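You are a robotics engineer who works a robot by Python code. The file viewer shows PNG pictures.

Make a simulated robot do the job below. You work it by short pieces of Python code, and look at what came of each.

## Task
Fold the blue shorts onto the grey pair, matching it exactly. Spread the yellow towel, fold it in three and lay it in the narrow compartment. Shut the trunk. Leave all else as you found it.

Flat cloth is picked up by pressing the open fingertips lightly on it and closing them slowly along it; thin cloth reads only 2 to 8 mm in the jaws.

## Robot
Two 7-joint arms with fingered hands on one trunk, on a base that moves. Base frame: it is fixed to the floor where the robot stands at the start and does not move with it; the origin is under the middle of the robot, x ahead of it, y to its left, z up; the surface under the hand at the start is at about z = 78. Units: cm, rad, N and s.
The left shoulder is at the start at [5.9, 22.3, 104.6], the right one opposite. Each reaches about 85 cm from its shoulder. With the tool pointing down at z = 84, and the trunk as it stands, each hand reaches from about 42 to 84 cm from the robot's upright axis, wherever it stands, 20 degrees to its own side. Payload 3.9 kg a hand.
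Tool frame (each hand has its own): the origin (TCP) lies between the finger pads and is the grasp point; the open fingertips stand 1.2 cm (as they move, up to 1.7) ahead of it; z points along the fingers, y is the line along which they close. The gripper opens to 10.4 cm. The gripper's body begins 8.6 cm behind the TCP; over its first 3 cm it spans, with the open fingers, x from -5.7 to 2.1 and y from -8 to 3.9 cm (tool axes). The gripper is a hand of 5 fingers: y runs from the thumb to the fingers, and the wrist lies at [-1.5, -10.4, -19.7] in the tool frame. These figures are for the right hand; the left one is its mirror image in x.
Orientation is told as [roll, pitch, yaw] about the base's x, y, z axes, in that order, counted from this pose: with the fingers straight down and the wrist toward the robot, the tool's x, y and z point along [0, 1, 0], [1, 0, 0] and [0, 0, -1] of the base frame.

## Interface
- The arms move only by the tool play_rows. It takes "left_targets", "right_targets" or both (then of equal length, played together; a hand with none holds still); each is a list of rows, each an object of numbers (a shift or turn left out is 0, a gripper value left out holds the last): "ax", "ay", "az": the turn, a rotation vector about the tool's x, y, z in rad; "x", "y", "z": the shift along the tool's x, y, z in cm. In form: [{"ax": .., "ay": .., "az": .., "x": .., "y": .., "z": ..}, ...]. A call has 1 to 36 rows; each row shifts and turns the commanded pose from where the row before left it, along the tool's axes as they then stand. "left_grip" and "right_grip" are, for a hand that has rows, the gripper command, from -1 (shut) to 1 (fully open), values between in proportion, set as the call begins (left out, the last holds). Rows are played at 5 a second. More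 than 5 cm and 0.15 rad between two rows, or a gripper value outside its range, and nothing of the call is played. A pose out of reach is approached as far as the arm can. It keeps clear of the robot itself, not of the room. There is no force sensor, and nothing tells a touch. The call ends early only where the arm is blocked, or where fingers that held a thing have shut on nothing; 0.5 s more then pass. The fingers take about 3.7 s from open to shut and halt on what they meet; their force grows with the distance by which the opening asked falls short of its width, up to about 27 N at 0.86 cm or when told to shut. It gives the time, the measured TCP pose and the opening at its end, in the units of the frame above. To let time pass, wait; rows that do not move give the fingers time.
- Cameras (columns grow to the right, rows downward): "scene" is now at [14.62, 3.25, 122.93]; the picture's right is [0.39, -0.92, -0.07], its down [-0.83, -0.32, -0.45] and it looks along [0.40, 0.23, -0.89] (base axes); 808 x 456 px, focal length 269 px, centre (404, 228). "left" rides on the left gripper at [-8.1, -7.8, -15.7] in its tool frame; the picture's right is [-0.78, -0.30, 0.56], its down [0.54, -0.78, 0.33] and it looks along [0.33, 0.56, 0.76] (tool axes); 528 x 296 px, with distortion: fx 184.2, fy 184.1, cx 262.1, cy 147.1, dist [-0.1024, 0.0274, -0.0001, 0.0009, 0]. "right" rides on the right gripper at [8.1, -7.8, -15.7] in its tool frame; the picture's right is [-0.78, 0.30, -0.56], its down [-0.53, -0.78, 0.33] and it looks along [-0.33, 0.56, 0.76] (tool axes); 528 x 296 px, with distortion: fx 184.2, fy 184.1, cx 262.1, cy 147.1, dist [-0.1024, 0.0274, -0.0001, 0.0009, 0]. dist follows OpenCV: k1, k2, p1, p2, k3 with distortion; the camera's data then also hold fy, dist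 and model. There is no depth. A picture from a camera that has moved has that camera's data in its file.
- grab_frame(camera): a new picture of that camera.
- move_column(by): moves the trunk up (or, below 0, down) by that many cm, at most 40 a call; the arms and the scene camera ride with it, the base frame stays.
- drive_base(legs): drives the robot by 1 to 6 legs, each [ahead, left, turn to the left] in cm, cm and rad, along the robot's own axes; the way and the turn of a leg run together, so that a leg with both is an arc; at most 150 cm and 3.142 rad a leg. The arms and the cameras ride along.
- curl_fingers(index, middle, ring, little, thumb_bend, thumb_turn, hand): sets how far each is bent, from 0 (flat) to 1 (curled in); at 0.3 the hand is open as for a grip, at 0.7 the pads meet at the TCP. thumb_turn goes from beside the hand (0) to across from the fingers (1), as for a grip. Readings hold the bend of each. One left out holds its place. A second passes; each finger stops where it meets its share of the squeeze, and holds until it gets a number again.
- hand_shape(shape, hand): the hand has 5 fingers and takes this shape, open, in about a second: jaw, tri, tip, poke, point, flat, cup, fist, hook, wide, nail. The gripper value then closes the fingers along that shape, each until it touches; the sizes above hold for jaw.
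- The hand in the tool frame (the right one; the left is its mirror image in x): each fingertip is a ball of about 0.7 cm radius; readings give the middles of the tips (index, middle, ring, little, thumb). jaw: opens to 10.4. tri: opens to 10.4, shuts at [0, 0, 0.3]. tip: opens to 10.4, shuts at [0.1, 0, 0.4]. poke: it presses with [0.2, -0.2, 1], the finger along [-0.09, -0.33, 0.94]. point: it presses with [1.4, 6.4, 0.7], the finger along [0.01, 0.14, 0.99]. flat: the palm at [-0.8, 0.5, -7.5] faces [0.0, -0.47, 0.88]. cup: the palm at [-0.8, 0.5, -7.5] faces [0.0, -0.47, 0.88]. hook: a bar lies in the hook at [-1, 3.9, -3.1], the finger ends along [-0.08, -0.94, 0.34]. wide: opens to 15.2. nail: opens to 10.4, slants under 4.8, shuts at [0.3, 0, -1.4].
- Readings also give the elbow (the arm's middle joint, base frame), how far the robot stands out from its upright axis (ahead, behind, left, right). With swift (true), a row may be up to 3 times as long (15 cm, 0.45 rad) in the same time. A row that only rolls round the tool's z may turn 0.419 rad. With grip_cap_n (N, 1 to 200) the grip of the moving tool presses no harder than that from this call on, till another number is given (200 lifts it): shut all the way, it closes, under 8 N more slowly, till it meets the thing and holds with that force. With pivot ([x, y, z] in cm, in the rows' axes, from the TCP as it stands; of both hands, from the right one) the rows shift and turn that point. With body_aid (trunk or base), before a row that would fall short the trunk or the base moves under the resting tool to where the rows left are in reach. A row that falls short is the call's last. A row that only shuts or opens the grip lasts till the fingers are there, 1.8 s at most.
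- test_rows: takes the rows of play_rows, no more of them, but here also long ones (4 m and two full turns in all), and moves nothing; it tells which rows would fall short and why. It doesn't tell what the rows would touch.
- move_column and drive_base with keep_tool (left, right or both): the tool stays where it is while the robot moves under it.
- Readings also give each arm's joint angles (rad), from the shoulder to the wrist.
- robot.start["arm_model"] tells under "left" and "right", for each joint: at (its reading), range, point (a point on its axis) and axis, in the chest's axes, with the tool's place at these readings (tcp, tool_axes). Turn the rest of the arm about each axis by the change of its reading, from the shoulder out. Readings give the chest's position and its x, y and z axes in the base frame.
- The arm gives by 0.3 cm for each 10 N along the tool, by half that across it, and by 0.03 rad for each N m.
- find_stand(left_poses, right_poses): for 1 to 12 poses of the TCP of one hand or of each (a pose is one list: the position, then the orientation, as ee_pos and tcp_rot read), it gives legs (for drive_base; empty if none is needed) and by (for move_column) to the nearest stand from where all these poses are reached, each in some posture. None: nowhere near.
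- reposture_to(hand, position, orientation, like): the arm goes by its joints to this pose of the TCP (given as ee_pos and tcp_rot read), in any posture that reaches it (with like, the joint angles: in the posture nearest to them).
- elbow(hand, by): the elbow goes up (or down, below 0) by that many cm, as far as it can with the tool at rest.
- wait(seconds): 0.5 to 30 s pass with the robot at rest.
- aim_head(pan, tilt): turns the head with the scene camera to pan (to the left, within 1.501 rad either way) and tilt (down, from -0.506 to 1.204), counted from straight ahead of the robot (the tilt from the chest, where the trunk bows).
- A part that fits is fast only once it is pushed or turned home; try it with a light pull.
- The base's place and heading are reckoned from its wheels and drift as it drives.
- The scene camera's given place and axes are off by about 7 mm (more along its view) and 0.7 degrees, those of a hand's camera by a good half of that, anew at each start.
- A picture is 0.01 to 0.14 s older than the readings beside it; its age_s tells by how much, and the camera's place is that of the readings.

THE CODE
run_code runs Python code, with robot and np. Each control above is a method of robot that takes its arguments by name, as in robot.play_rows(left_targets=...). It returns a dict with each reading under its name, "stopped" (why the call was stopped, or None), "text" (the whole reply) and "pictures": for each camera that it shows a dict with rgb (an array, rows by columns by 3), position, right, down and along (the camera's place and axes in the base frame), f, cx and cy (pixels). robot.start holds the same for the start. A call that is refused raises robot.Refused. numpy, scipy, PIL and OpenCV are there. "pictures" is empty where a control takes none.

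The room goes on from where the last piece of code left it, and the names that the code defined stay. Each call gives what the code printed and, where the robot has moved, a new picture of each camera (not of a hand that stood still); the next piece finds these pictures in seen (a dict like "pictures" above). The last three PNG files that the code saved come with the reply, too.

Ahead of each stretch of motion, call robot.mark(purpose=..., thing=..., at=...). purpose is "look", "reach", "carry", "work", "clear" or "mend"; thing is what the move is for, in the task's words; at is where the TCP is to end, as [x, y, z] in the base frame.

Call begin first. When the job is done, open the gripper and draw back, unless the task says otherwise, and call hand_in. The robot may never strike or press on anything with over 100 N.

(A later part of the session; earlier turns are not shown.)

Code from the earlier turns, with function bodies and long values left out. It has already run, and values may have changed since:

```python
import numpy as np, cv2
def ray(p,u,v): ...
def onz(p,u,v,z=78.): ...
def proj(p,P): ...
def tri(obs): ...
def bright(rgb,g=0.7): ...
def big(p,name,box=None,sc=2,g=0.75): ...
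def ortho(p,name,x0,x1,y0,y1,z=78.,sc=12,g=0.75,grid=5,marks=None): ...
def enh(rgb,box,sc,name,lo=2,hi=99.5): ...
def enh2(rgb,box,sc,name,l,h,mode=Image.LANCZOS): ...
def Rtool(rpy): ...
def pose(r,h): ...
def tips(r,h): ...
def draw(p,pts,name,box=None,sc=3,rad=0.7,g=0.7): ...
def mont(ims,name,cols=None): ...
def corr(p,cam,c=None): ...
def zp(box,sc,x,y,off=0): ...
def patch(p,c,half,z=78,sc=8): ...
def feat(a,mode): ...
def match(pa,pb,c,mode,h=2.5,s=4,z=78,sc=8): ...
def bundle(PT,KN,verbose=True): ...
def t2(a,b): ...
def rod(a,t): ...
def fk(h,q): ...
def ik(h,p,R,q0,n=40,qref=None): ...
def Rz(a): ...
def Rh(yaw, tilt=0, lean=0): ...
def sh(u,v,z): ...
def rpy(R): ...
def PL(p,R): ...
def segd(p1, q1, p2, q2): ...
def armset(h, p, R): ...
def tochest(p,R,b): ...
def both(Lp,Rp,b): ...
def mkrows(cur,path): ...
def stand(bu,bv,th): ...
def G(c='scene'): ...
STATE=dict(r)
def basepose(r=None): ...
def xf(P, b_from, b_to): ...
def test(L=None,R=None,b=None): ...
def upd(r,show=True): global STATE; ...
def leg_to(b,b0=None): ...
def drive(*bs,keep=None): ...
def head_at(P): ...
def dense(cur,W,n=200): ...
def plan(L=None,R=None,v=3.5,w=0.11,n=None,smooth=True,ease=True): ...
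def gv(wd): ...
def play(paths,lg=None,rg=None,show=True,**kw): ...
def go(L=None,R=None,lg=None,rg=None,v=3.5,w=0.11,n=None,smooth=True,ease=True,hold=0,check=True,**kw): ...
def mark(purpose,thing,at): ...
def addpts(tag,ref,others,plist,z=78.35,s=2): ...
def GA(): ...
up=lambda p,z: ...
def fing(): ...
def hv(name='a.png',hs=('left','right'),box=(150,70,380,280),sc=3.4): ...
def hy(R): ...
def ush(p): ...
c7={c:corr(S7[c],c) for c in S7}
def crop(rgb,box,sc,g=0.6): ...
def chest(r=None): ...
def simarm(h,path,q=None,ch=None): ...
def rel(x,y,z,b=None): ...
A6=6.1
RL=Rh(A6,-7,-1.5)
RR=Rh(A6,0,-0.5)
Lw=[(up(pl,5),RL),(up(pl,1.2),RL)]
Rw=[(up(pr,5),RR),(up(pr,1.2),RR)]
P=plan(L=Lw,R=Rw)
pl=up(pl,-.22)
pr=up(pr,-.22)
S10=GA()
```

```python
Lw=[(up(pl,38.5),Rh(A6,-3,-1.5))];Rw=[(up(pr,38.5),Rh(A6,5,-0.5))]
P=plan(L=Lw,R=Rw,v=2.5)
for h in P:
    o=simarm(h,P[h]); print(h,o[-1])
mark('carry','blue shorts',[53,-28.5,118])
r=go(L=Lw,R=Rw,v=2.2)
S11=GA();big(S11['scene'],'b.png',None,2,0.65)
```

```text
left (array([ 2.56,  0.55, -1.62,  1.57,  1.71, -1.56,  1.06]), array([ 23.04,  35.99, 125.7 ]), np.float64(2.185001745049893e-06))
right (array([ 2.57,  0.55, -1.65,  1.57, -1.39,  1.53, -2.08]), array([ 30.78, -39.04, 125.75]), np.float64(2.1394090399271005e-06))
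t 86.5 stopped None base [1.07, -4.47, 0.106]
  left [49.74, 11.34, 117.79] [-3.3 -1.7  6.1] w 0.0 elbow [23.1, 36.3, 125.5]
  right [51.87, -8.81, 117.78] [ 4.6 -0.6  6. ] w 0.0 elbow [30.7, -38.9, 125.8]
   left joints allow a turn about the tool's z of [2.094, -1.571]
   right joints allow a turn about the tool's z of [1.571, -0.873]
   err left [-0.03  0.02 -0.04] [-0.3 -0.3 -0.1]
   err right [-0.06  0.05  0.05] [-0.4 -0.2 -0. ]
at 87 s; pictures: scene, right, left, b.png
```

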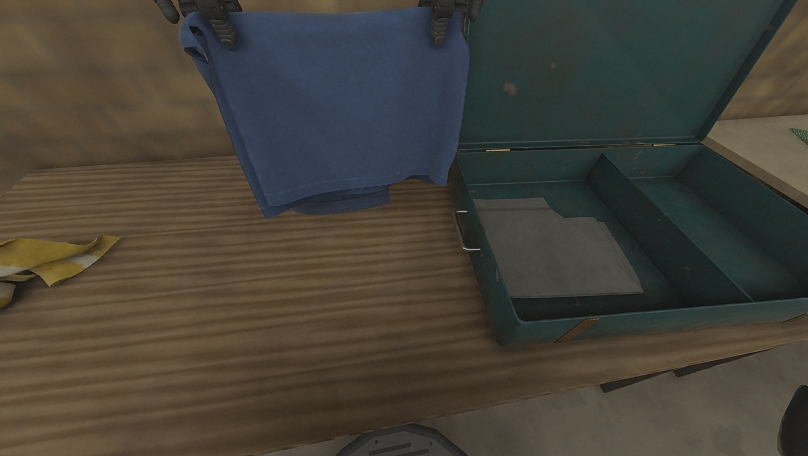

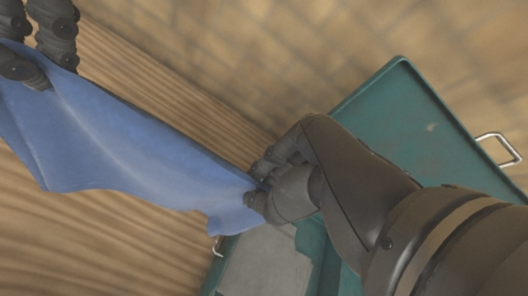

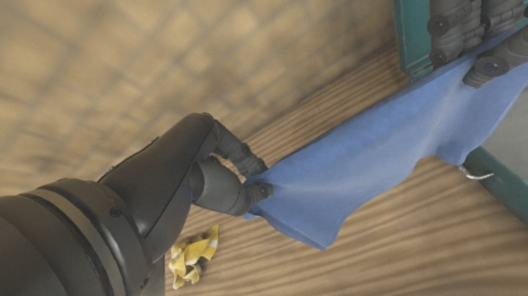

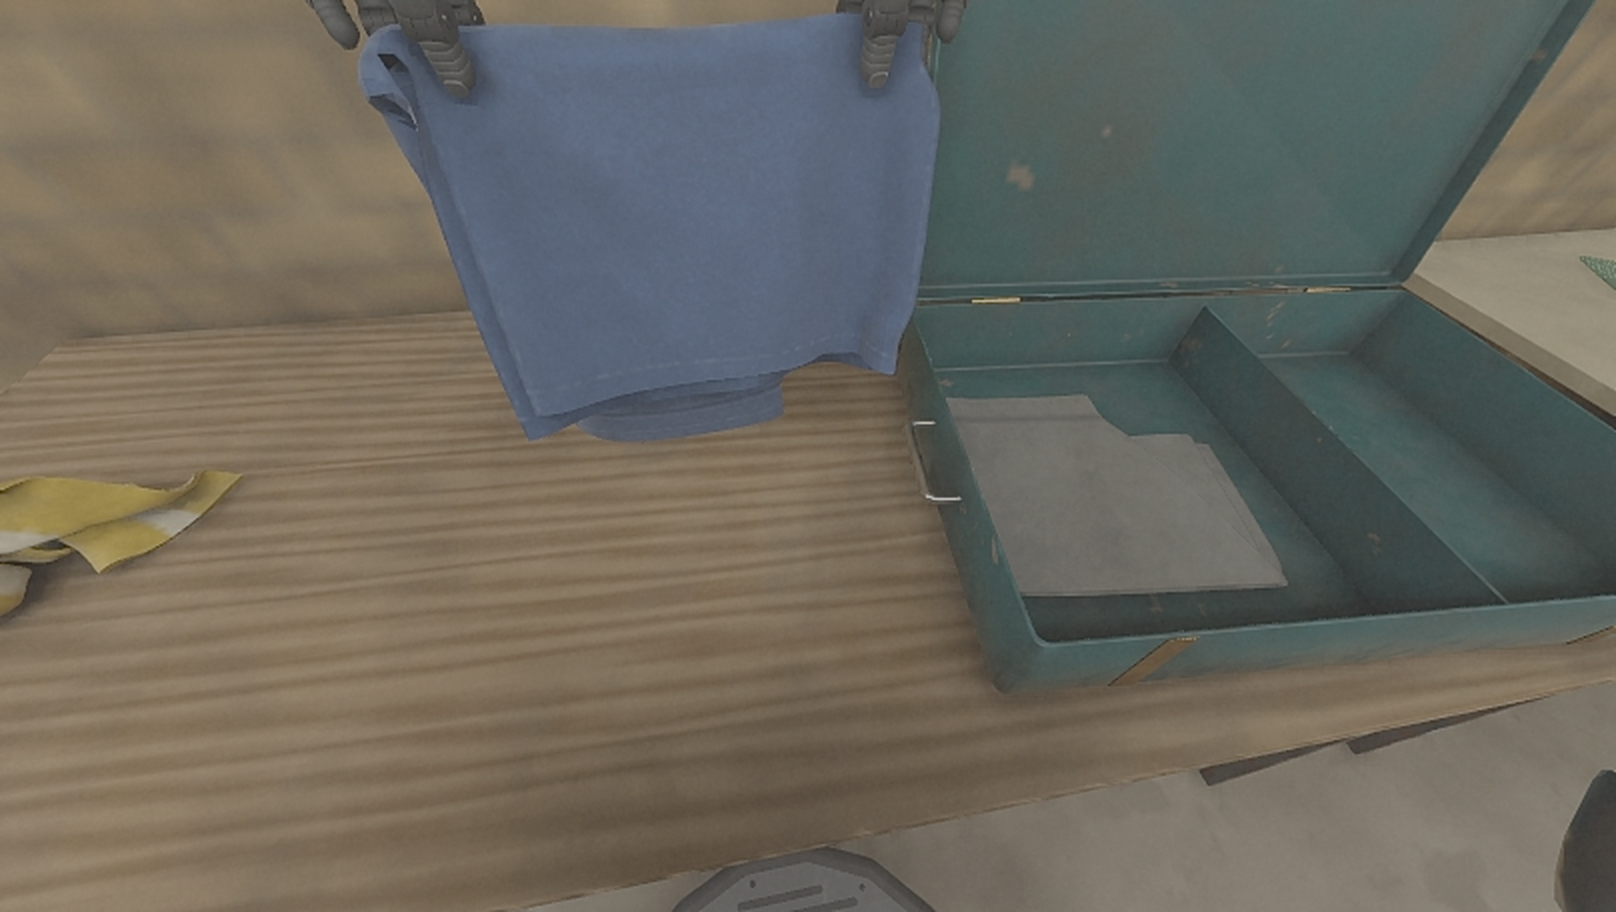

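```python
c=corr(S11['scene'],'scene')
for uv in[(315,220),(390,207),(264,219),(447,186)]:
    d=ray(c,*uv);print([c['position']+d*(x-c['position'][0])/d[0] for x in(50,53)])
r=drive([-0.5,-39.0,np.radians(0.8)])
S12=GA();c12={k:corr(S12[k],k) for k in S12}
ortho(c12['scene'],'a.png',25,80,-90,-15,79.3,18)
```

```text
[array([50.  ,  9.11, 90.52]), array([53.  , 10.27, 87.32])]
[array([50.  , -3.88, 93.16]), array([53.  , -3.93, 90.2 ])]
[array([50.  , 17.46, 91.15]), array([53.  , 19.39, 88.01])]
[array([ 50.  , -12.97,  97.45]), array([ 53.  , -13.85,  94.9 ])]
t 91.8 stopped None base [-0.43, -38.09, 0.02]
  left [49.36, -27.27, 117.83] [-3.1 -1.7  0.9] w 0.0 elbow [25.1, -0.0, 125.5]
  right [49.69, -47.54, 117.74] [ 5.  -0.7  0.8] w 0.0 elbow [25.8, -75.7, 125.7]
at 92 s; pictures: scene, right, left, a.png
```

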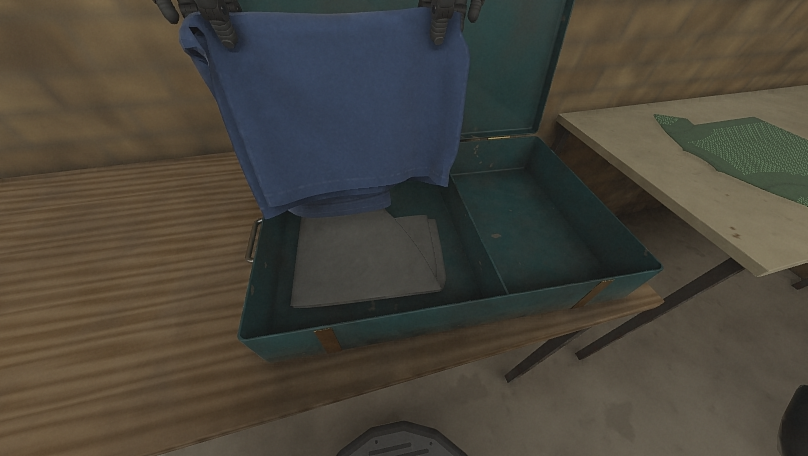

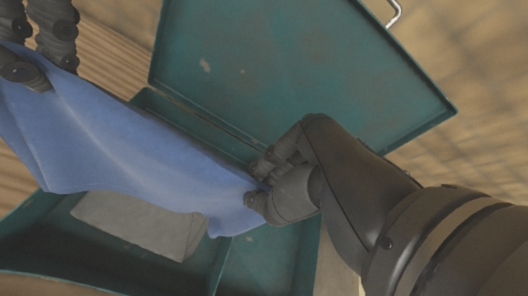

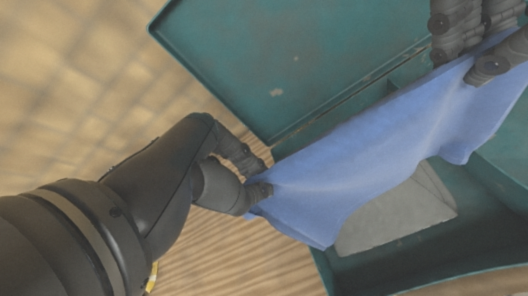

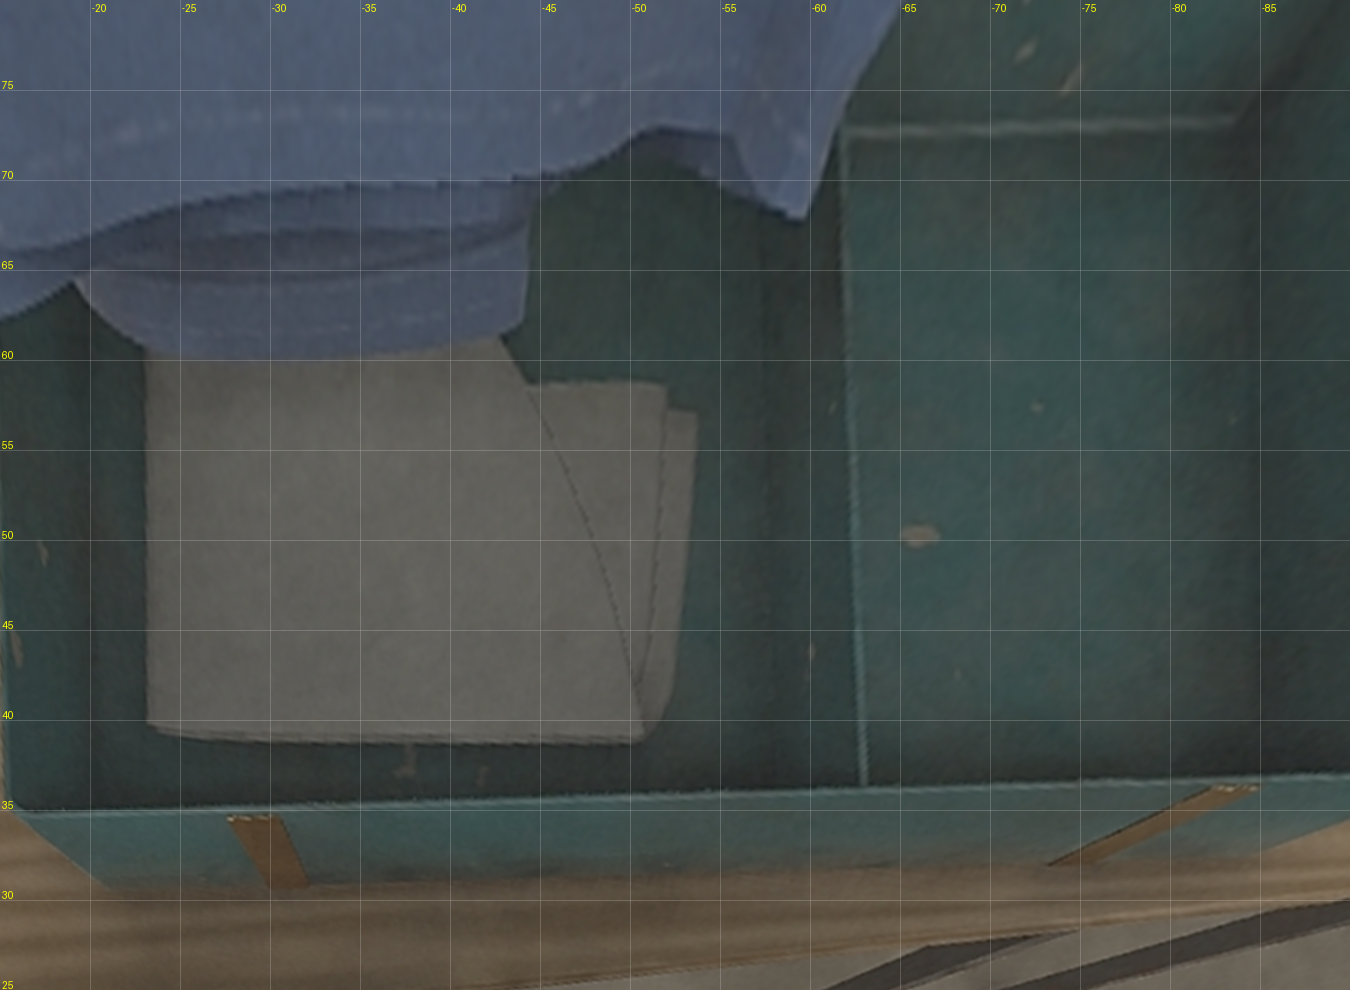

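```python
acc=np.mean([G()['rgb'].astype(float) for i in range(10)],0)
enh(acc,(280,200,455,315),8,'a.png',lo=15)
mont([ortho(c12['right'],None,30,70,-60,-18,79.5,17,g=1),ortho(c12['left'],None,30,70,-60,-18,79.5,17,g=1)],'b.png')
print('NL',tri([(c12['scene'],290.5,305),(c12['right'],69,212),(c12['left'],342,256)]))
print('NR',tri([(c12['scene'],441,290),(c12['right'],182,262),(c12['left'],457,215)]))
print('trunk FL rim',tri([(c12['scene'],238.5,338),(c12['left'],335,290)]))
```

```text
NL (array([ 39.35, -23.93,  80.5 ]), [array([ 1.5, -0.8]), array([0.6, 1.9]), array([-2.4,  0.1])])
NR (array([ 38.93, -50.72,  79.22]), [array([-0.1,  0.1]), array([-0.2,  0.4]), array([-0.2, -0.5])])
trunk FL rim (array([ 33.1 , -19.69,  84.84]), [array([ 9.7, -3.1]), array([-4. ,  3.8])])
at 94 s; pictures: a.png, b.png
```

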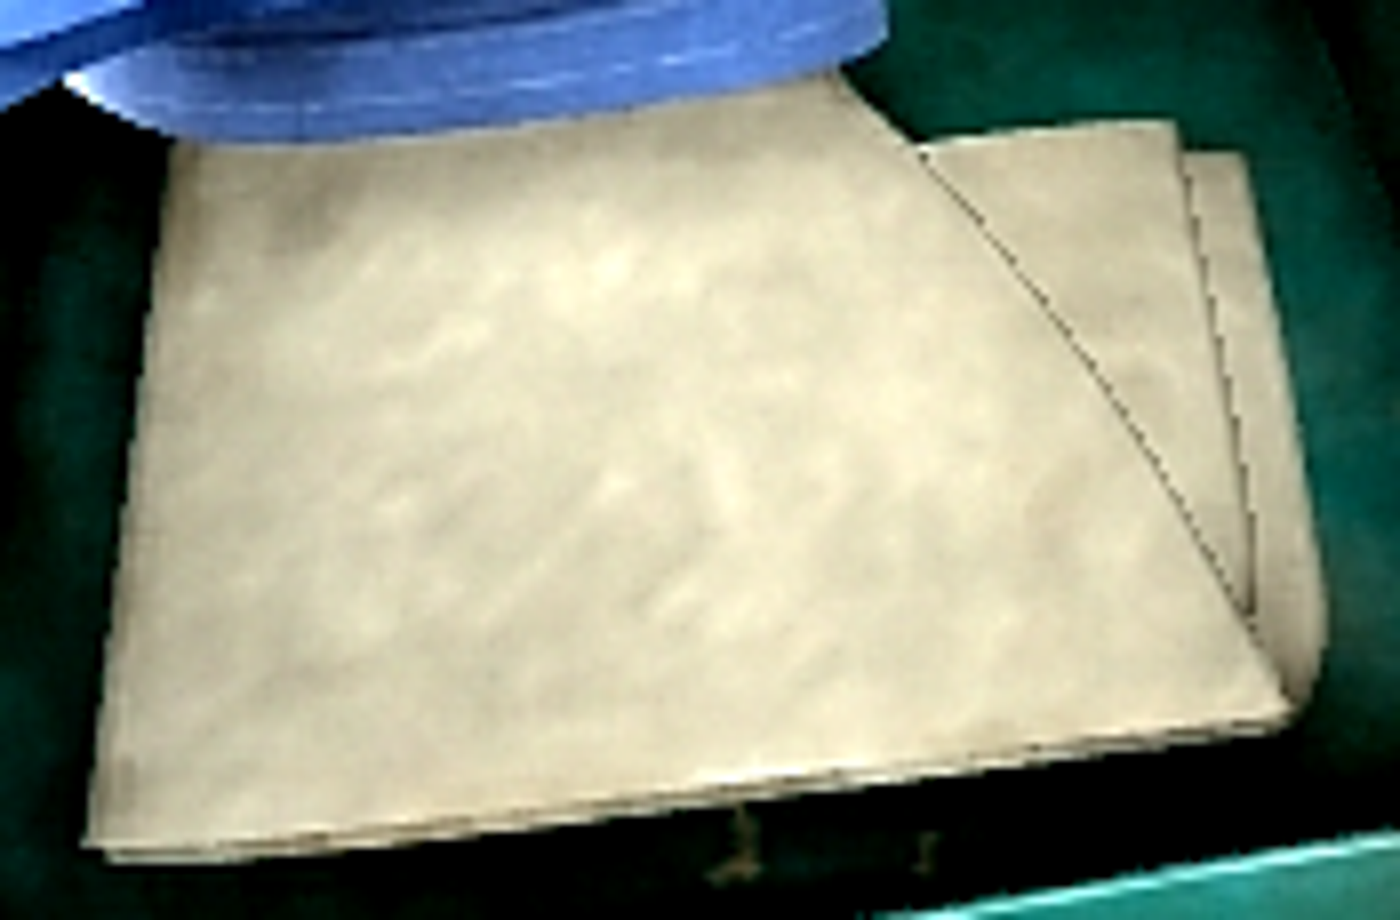

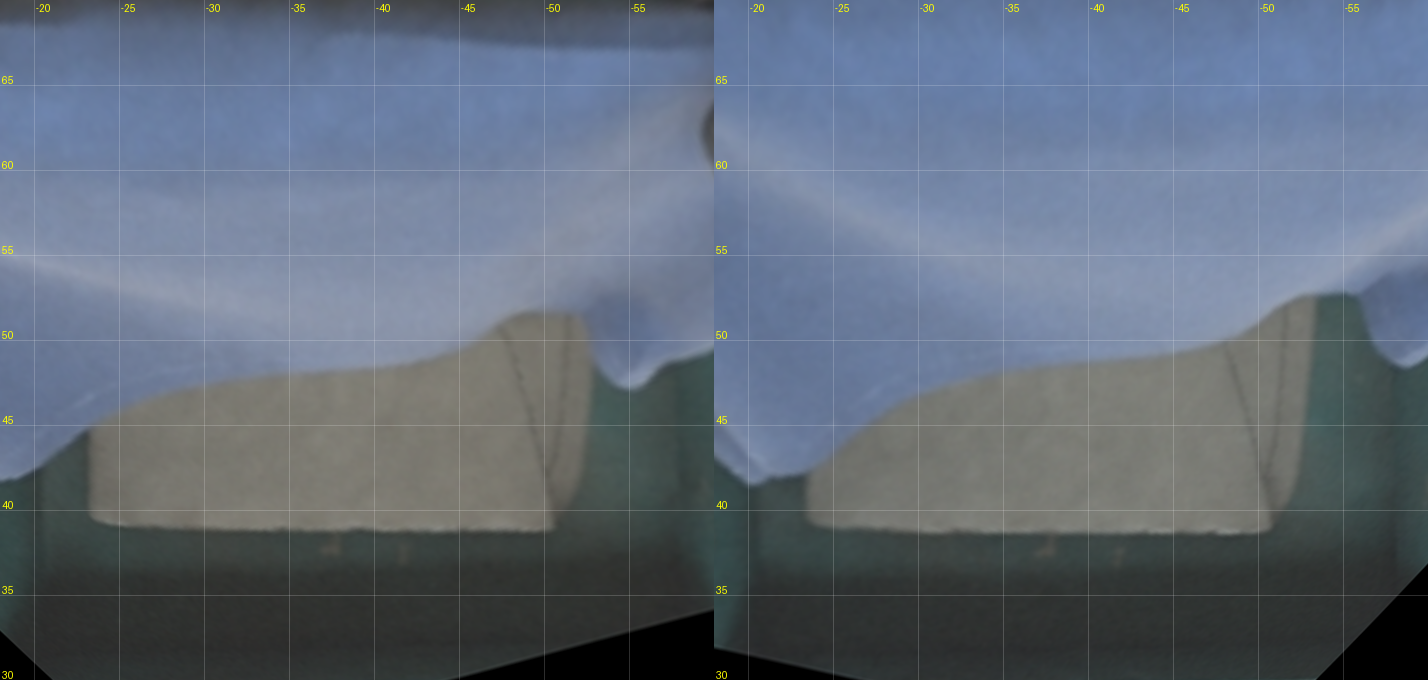

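```python
c=c12['scene']
for n,uv in dict(FL=(238.5,338),FR=(662.5,268),RR=(537.5,136),divF=(507,293.5)).items(): print(n,onz(c,*uv,88.6))
print('lid TL',tri([(c12['left'],149,28),(c12['left'],149,28)]) if 0 else '')
cR=corr(S11['right'],'right')
print('lid right top',tri([(c12['right'],457,111),(c7['right'],*(0,0))]) if 0 else '')
print('lid right edge', tri([(c12['scene'],573,0),(c12['scene'],573,0)]) if 0 else [ (lambda d:c['position']+d*(-84-c['position'][1])/d[1])(ray(c,*uv)) for uv in[(537,132),(573,1)]])
yl,yr=-27.95,-48.25
RL=Rh(0,2,-1.5);RR=Rh(0,9,-0.5)
def W2(pts,RLs=None,RRs=None):
    return dict(L=[(np.array([x,yl,z]),RL if RLs is None else RLs[i]) for i,(x,z) in enumerate(pts)],R=[(np.array([x,yr,z]),RR if RRs is None else RRs[i]) for i,(x,z) in enumerate(pts)])
full=W2([(67.5,109),(58.5,97),(50,91),(41.3,81.5),(39.5,81.5)])
print(test(full['L'],full['R']))
P=plan(**full)
for h in P:
    o=simarm(h,P[h]); print(h,o[-1])
```

```text
FL [ 31.26 -20.34  88.6 ]
FR [ 32.94 -85.28  88.6 ]
RR [ 73.95 -84.24  88.6 ]
divF [ 32.26 -58.02  88.6 ]
lid TL 
lid right top 
lid right edge [array([ 74.47, -84.  ,  89.45]), array([ 80.34, -84.  , 114.89])]
every row is in reach
left (array([ 2.04,  0.57, -2.02,  2.41,  0.87, -1.43,  1.94]), array([ 32.46,   0.75, 112.19]), np.float64(5.490617977978626e-06))
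right (array([ 2.  ,  0.77, -2.02,  2.47, -2.37,  1.28, -1.18]), array([ 30.42, -81.6 , 109.98]), np.float64(8.193607343924026e-06))
at 94 s; pictures: scene
```

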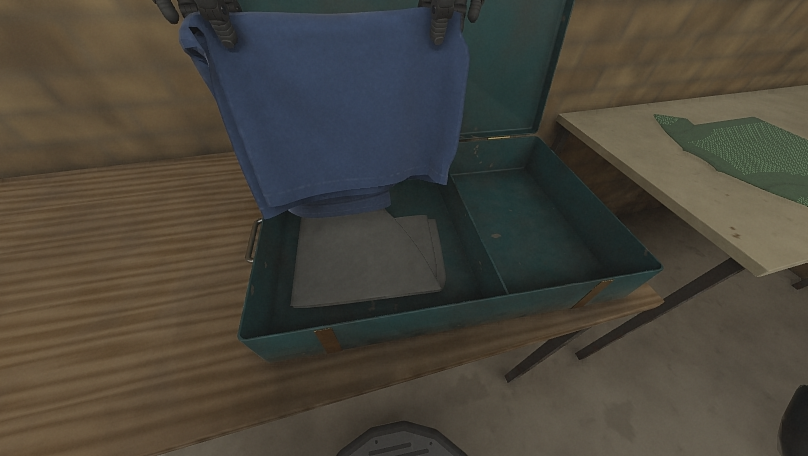

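```python
mark('carry','blue shorts',[41.3,yl,81.5])
r=go(**W2([(64,115.5),(67.3,109.5),(67.2,106.3)]),v=2.0)
S13=GA();big(S13['scene'],'a.png',(220,40,520,330),3.5,0.65)
hv('b.png',box=(0,0,528,296),sc=1.5)
```

```text
t 97.1 stopped None base [-0.43, -38.09, 0.02]
  left [67.24, -27.87, 106.31] [ 1.9 -1.5  0.2] w 0.0 elbow [33.5, -7.7, 119.1]
  right [67.23, -48.13, 106.3] [ 9.  -0.4 -0.2] w 0.0 elbow [33.4, -71.3, 118.5]
   left joints allow a turn about the tool's z of [1.047, -1.047]
   right joints allow a turn about the tool's z of [1.047, -0.524]
   err left [0.04 0.08 0.01] [-0.1  0.   0.2]
   err right [0.03 0.12 0.  ] [-0.   0.1 -0.2]
at 98 s; pictures: scene, right, left, a.png, b.png
```

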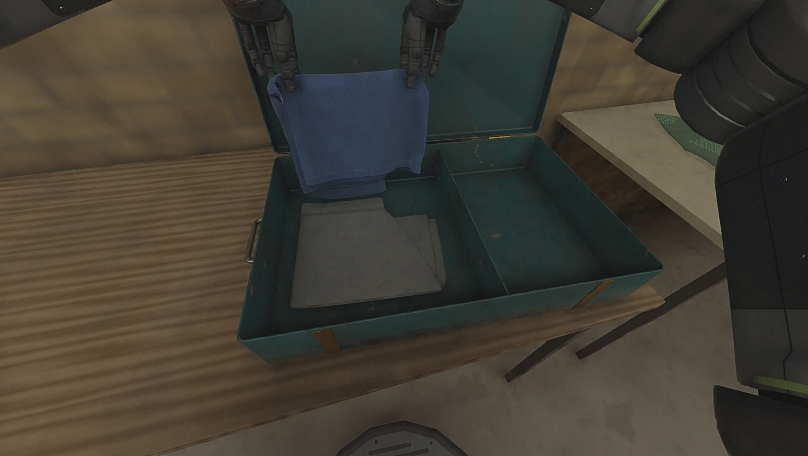

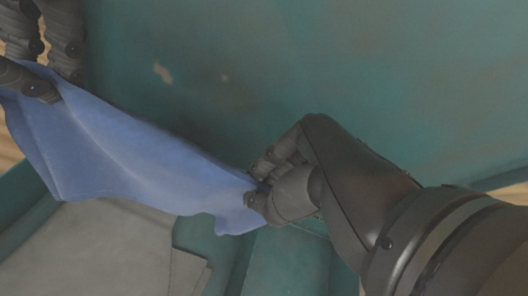

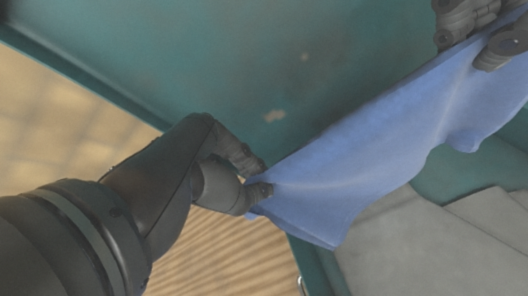

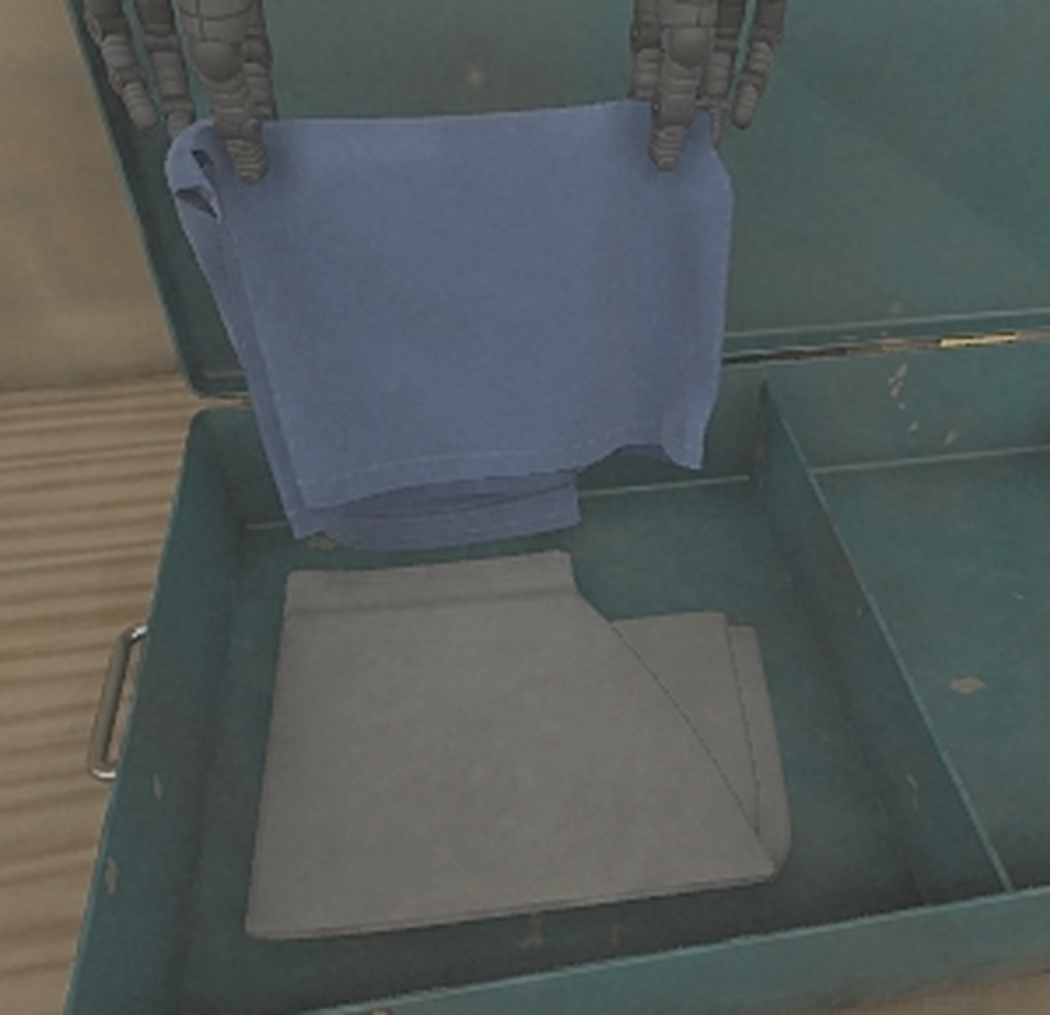

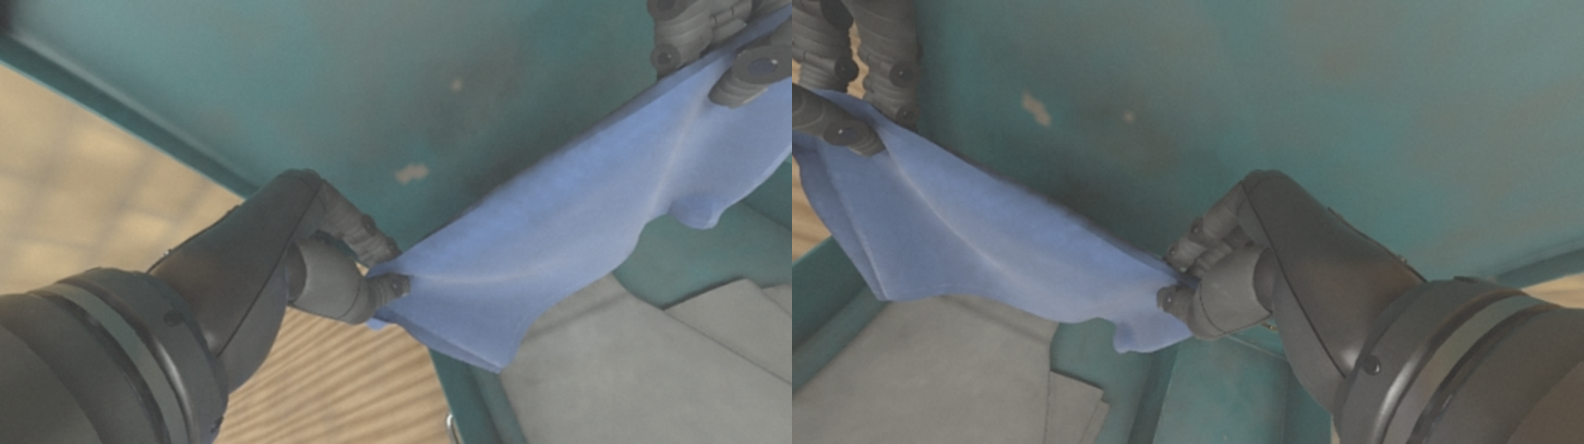

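```python
c13={k:corr(S13[k],k) for k in S13}
d=np.array([67.23,-48.13,106.3])-np.array([49.69,-47.54,117.74])
cs=dict(c12['scene']);cs['position']=cs['position']+d
z3=lambda x,y:(220+x/3.5-.5,40+y/3.5-.5)
for n,a,b_ in [('waistR',(390,207),z3(579,520)),('waistlow',(315,217.5),z3(390,549)),('hemL in',(264,218.5),z3(296,537)),('hemL out',(269,207),z3(311,506)),('hemR',(447,186),z3(700,468))]:
    print(n,tri([(cs,*a),(c13['scene'],*b_)]))
ortho(c13['scene'],'a.png',30,75,-62,-15,79.5,20)
GREY=S13
```

```text
waistR (array([ 62.13, -42.72,  85.35]), [array([ 0.7, -0.2]), array([-0.5,  0.1])])
waistlow (array([ 66.85, -30.12,  79.96]), [array([-0.8, -0.6]), array([0.6, 0.4])])
hemL in (array([ 58.48, -26.58,  88.98]), [array([-0.1, -0.2]), array([0.1, 0.1])])
hemL out (array([ 57.78, -28.1 ,  91.55]), [array([-0.6, -0.8]), array([0.3, 0.5])])
hemR (array([ 58.94, -49.66,  91.27]), [array([-0. ,  0.1]), array([ 0. , -0.1])])
at 98 s; pictures: a.png
```

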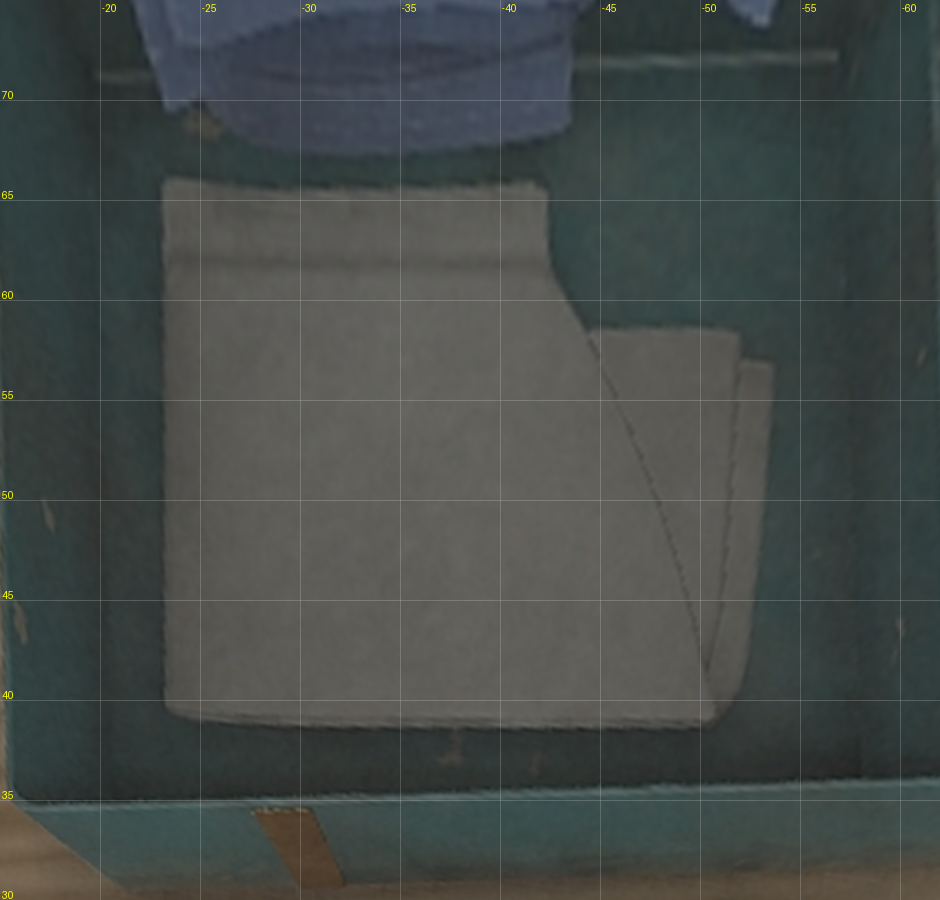

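```python
print('hemL out',tri([(c13['scene'],*z3(311,506)),(c13['left'],336,245),(c13['right'],60,200)]))
print('hemL in',tri([(c13['scene'],*z3(296,537)),(c13['left'],333,249),(c13['right'],57,201)]))
print('hemR',tri([(c13['scene'],*z3(700,468)),(c13['left'],470,151),(c13['right'],219,235)]))
print('hem mid',tri([(c13['scene'],*z3(520,472)),(c13['left'],395,190)]))
mont([crop(S13['left']['rgb'],(230,60,528,270),2.7,0.9),crop(S13['right']['rgb'],(0,60,298,270),2.7,0.9)],'a.png')
print(c13['left']['position'],c13['right']['position'],c13['scene']['position'])
```

```text
hemL out (array([ 59.14, -27.76,  90.6 ]), [array([ 0.2, -0.1]), array([-0.3,  1.1]), array([ 1.4, -0.5])])
hemL in (array([ 58.84, -26.54,  88.68]), [array([0.4, 0.1]), array([0. , 0.6]), array([ 0.1, -0.7])])
hemR (array([ 63.44, -50.5 ,  87.58]), [array([-1.3,  0.6]), array([ 3.3, -1.1]), array([ 0. , -0.5])])
hem mid (array([ 63.02, -39.3 ,  88.8 ]), [array([-0.5,  0.1]), array([ 0.7, -0.4])])
[ 58.64 -37.1  121.71] [ 59.49 -42.84 123.23] [ 16.16 -38.99 125.02]
at 98 s; pictures: a.png
```

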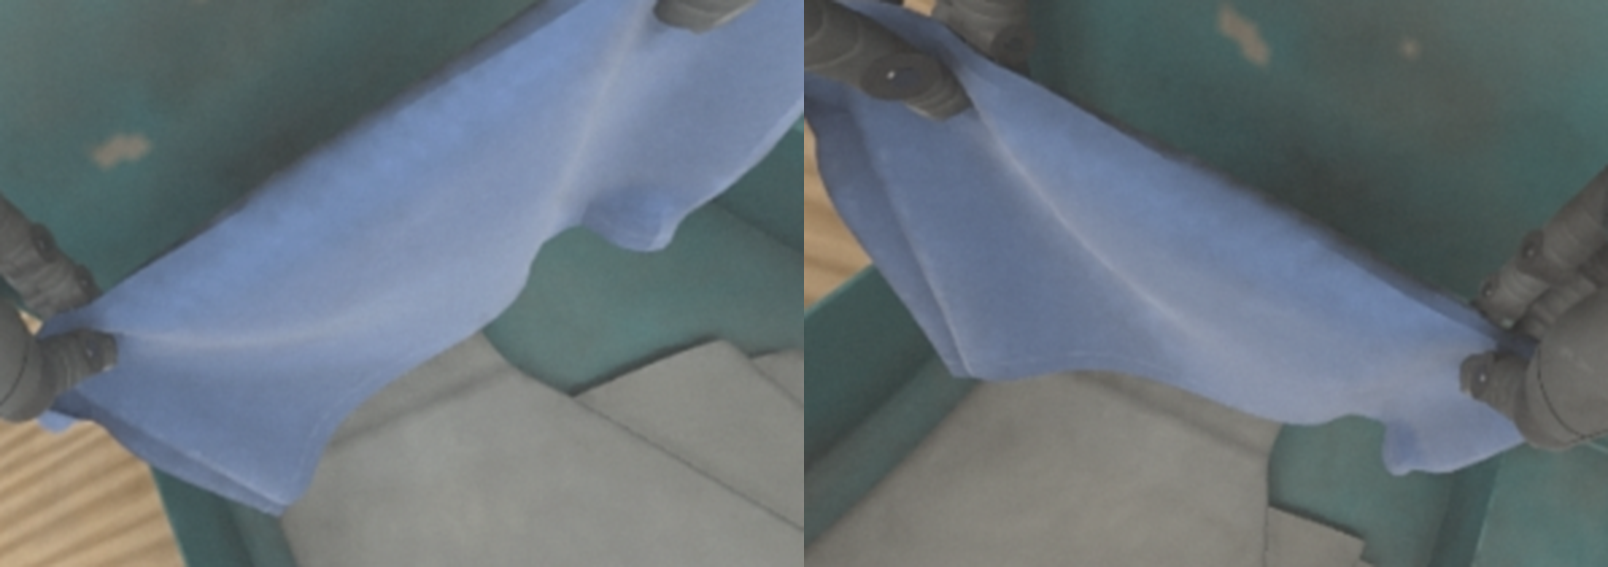

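```python
def RLf(l): return rod([0,1.,0],np.radians(-l))@Rh(0,2,0)
def RRf(l): return rod([0,1.,0],np.radians(-l))@Rh(0,9,0)
print(RLf(30)[:,2])
def W3(pts): return W2([p[:2] for p in pts],[RLf(p[2]) for p in pts],[RRf(p[2]) for p in pts])
r=go(**W3([(66,106.3,35)]),v=2.0,w=0.09)
S14=GA();c14={k:corr(S14[k],k) for k in S14};big(S14['scene'],'a.png',(220,40,520,330),3.5,0.65)
hv('b.png',box=(0,0,528,296),sc=1.5)
```

```text
[ 0.5   0.03 -0.87]
t 101.5 stopped None base [-0.44, -38.09, 0.02]
  left [66.03, -27.9, 106.27] [  1.7 -34.8   0. ] w 0.0 elbow [30.7, -0.8, 118.9]
  right [66.02, -48.14, 106.26] [  9.1 -34.8   0. ] w 0.0 elbow [30.4, -78.6, 116.5]
   left joints allow a turn about the tool's z of [0.698, -2.443]
   right joints allow a turn about the tool's z of [5.411, -0.698]
   err left [ 0.03  0.05 -0.03] [-0.2  0.2 -0.2]
   err right [ 0.02  0.11 -0.04] [0.1 0.2 0.1]
at 102 s; pictures: scene, right, left, a.png, b.png
```

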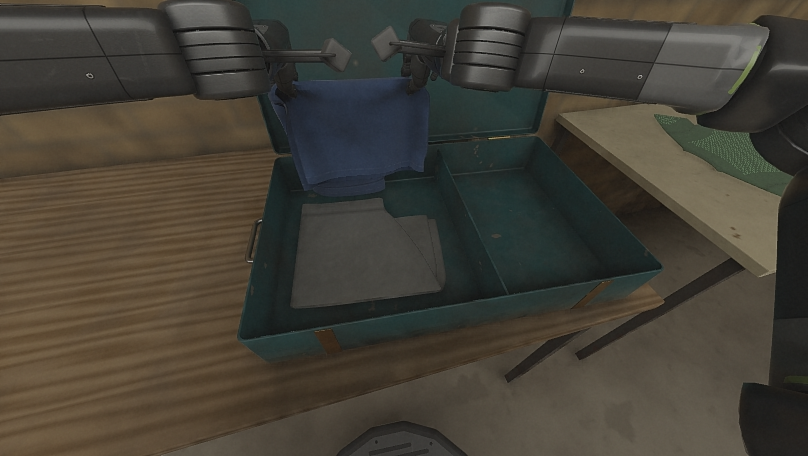

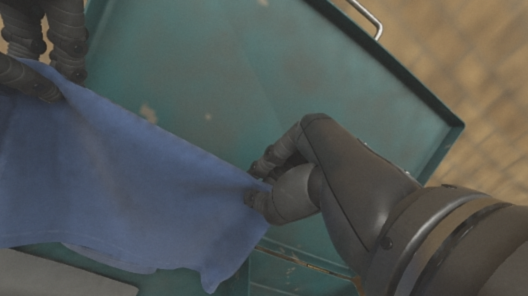

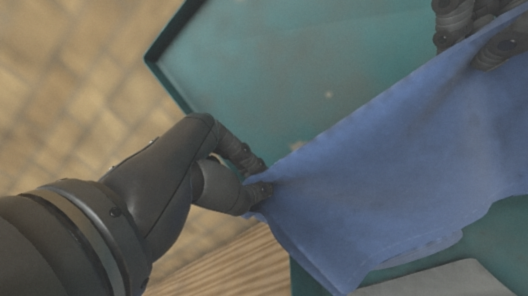

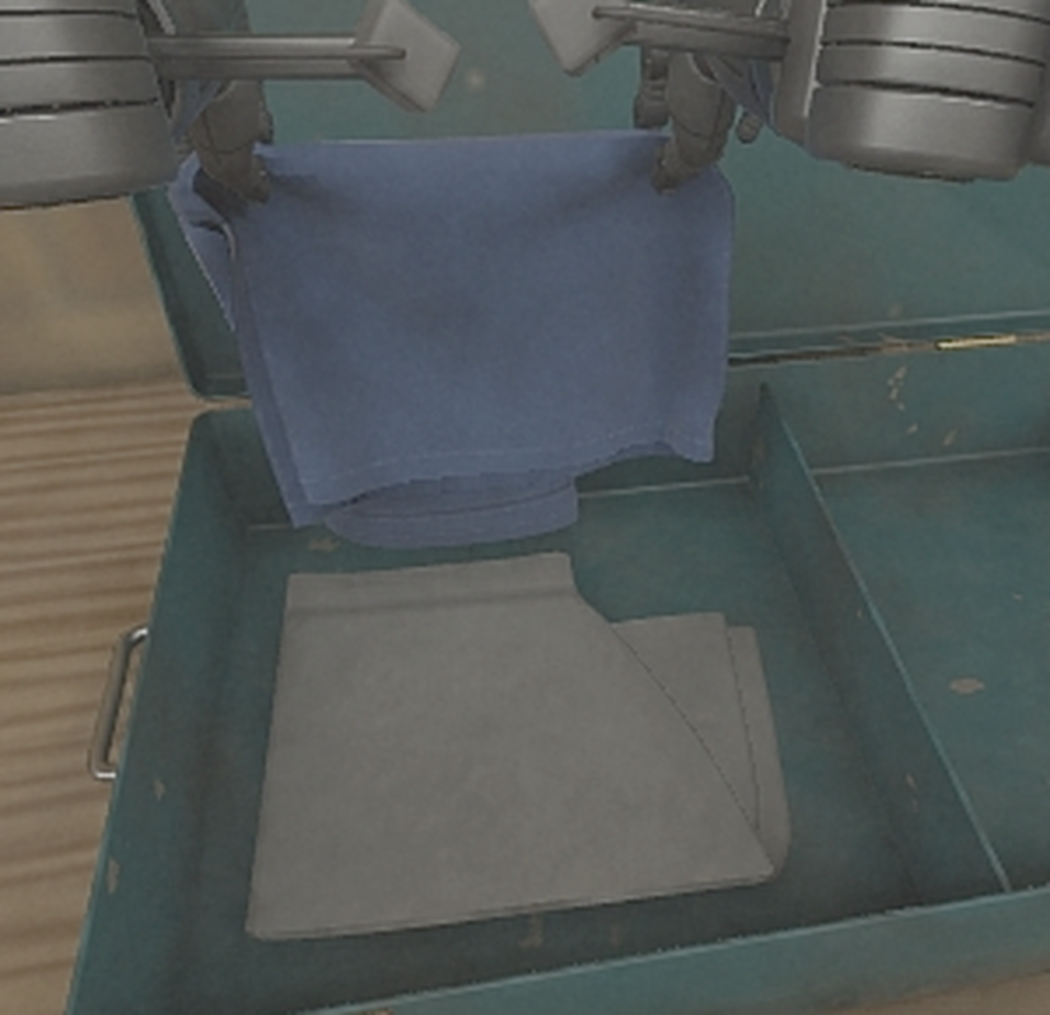

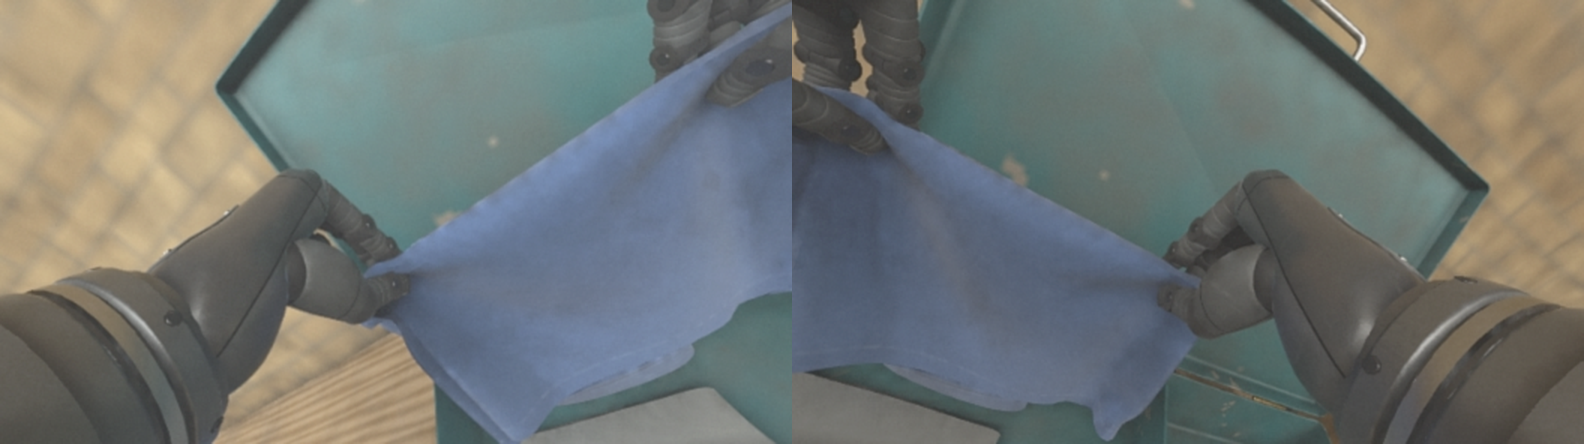

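```python
print('hemL in',tri([(c14['scene'],*z3(294,526)),(c14['left'],336,297)]))
print('hemL out',tri([(c14['scene'],*z3(309,502)),(c14['left'],345,295)]))
print('hemR',tri([(c14['scene'],*z3(712,461)),(c14['right'],211,294)]))
print('waistR',tri([(c14['scene'],*z3(577,520)),(c14['left'],462,237),(c14['right'],155,273)]))
print('waistmid',tri([(c14['scene'],*z3(440,546)),(c14['left'],405,261),(c14['right'],100,263)]))
print('hem mid',tri([(c14['scene'],*z3(500,470)),(c14['right'],120,261)]))
print('lid TR',tri([(c12['right'],457,111),(c14['right'],465,125)]),'lid TL',tri([(c12['left'],149,28),(c14['left'],144,59)]))
```

```text
hemL in (array([ 62.17, -25.52,  86.9 ]), [array([-0.4, -0.1]), array([0.6, 0. ])])
hemL out (array([ 61.19, -27.36,  89.27]), [array([1.3, 0.3]), array([-2.1,  0.1])])
hemR (array([ 64.26, -51.72,  87.65]), [array([-0.2,  0.1]), array([0.3, 0.1])])
waistR (array([ 68.01, -43.3 ,  80.35]), [array([0.4, 0.3]), array([-0.1, -2.1]), array([-2.1,  0.4])])
waistmid (array([ 67.56, -34.45,  79.25]), [array([4.6, 0.3]), array([-2.4,  1.2]), array([-3.9, -2.9])])
hem mid (array([ 64.15, -38.53,  88.22]), [array([1.5, 0.3]), array([-2.1, -1.6])])
lid TR (array([ 83.35, -83.64, 129.64]), [array([0.1, 0.6]), array([-0.6, -0.5])]) lid TL (array([ 81.7 , -19.24, 129.05]), [array([-0.3,  0.9]), array([ 0.5, -0.9])])
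at 102 s; pictures: none, as the robot has not moved
```

```python
full=W3([(65.8,104.7,42),(64,103,44),(62,99.3,45),(58.5,97.3,45),(55,95,44),(50,90.8,36),(45,85.5,21),(41.3,81.5,8),(40,81.2,3)])
print(test(full['L'],full['R']))
r=go(**W3([(65.8,104.7,42),(64,103,44),(62,99.3,45),(59,97.5,45)]),v=1.3,w=0.09)
S15=GA();c15={k:corr(S15[k],k) for k in S15};big(S15['scene'],'a.png',(220,40,520,330),3.5,0.65)
hv('b.png',box=(0,0,528,296),sc=1.5)
```

```text
right hand would fall short: row 3, 4, 5, 6 (row 3: joint 5 at its end (1 is at the shoulder); short by 2.5 cm and 0.017 rad; another posture of the arm reaches the last pose; with body_aid the robot looks for a place from which the rows are in reach)
NOT PLAYED right hand would fall short: row 7, 8, 9, 10, 12 (row 7: joint 5 at its end (1 is at the shoulder); short by 1.3 cm and 0.017 rad; another posture of the arm reaches the last pose; with body_aid the robot looks for a place from which the rows are in reach)
Traceback (most recent call last):
  File "code52", line 4, in <module>
    r=go(**W3([(65.8,104.7,42),(64,103,44),(62,99.3,45),(59,97.5,45)]),v=1.3,w=0.09)
  File "code19", line 50, in go
    if 'every row is in reach' not in t: print('NOT PLAYED',t); raise RuntimeError('reach')
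                                                                ^^^^^^^^^^^^^^^^^^^^^^^^^^^
RuntimeError: reach
at 102 s; pictures: scene
```

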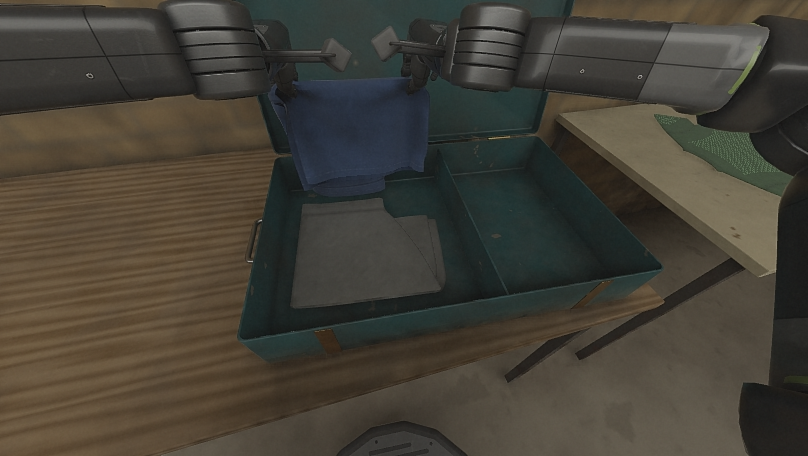

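```python
print(STATE['right_joint angles'])
for ls in[(35,35,35,34,32,26,17,8,3),(35,34,32,31,29,24,16,8,3),(33,31,28,27,25,20,14,8,3)]:
    pts=[(66.3,104.7),(64.8,103),(63,99.3),(59,97.3),(55,95),(50,90.8),(45,85.5),(41.3,81.5),(40,81.2)]
    full=W3([(*p,l) for p,l in zip(pts,ls)]); print(test(full['L'],full['R']))
    print([round(float(o[0][4]),2) for o in simarm('right',full['R'])])
```

```text
[2.213, 0.665, -1.824, 1.787, -2.423, 0.976, -1.613]
every row is in reach
[-2.48, -2.53, -2.65, -2.69, -2.71, -2.69, -2.65, -2.55, -2.43]
every row is in reach
[-2.48, -2.5, -2.56, -2.6, -2.62, -2.63, -2.62, -2.54, -2.43]
every row is in reach
[-2.41, -2.41, -2.43, -2.48, -2.5, -2.51, -2.56, -2.53, -2.41]
at 102 s; pictures: scene
```

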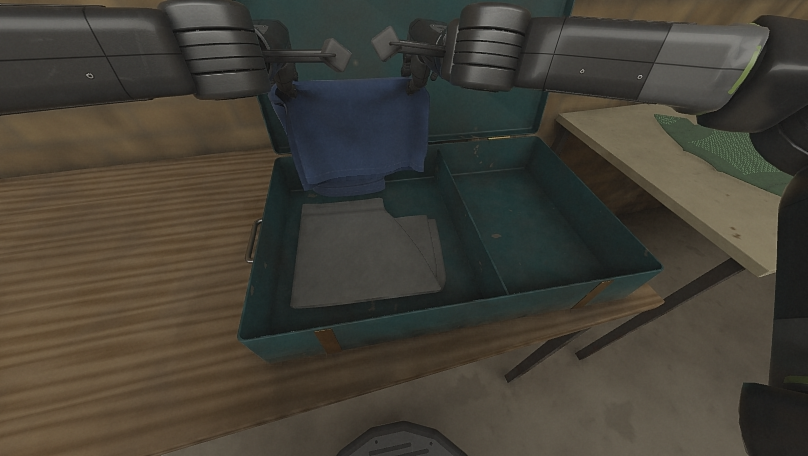

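```python
r=go(**W3([(66.3,104.7,35),(64.6,103,35),(62.8,99.3,35),(58.5,97.4,34)]),v=1.3,w=0.09)
S15=GA();c15={k:corr(S15[k],k) for k in S15};big(S15['scene'],'a.png',(220,40,520,330),3.5,0.65)
hv('b.png',box=(0,0,528,296),sc=1.5)
```

```text
t 104.6 stopped None base [-0.43, -38.09, 0.02]
  left [58.59, -27.88, 97.4] [  1.7 -34.3   0. ] w 0.0 elbow [30.9, 1.4, 115.7]
  right [58.59, -48.18, 97.38] [  9.2 -34.2  -0.1] w 0.0 elbow [29.8, -81.2, 112.5]
   left joints allow a turn about the tool's z of [1.047, -1.571]
   right joints allow a turn about the tool's z of [5.236, -1.222]
   err left [0.09 0.07 0.  ] [-0.2 -0.3 -0.2]
   err right [ 0.09  0.07 -0.02] [ 0.2 -0.2  0. ]
at 105 s; pictures: scene, right, left, a.png, b.png
```

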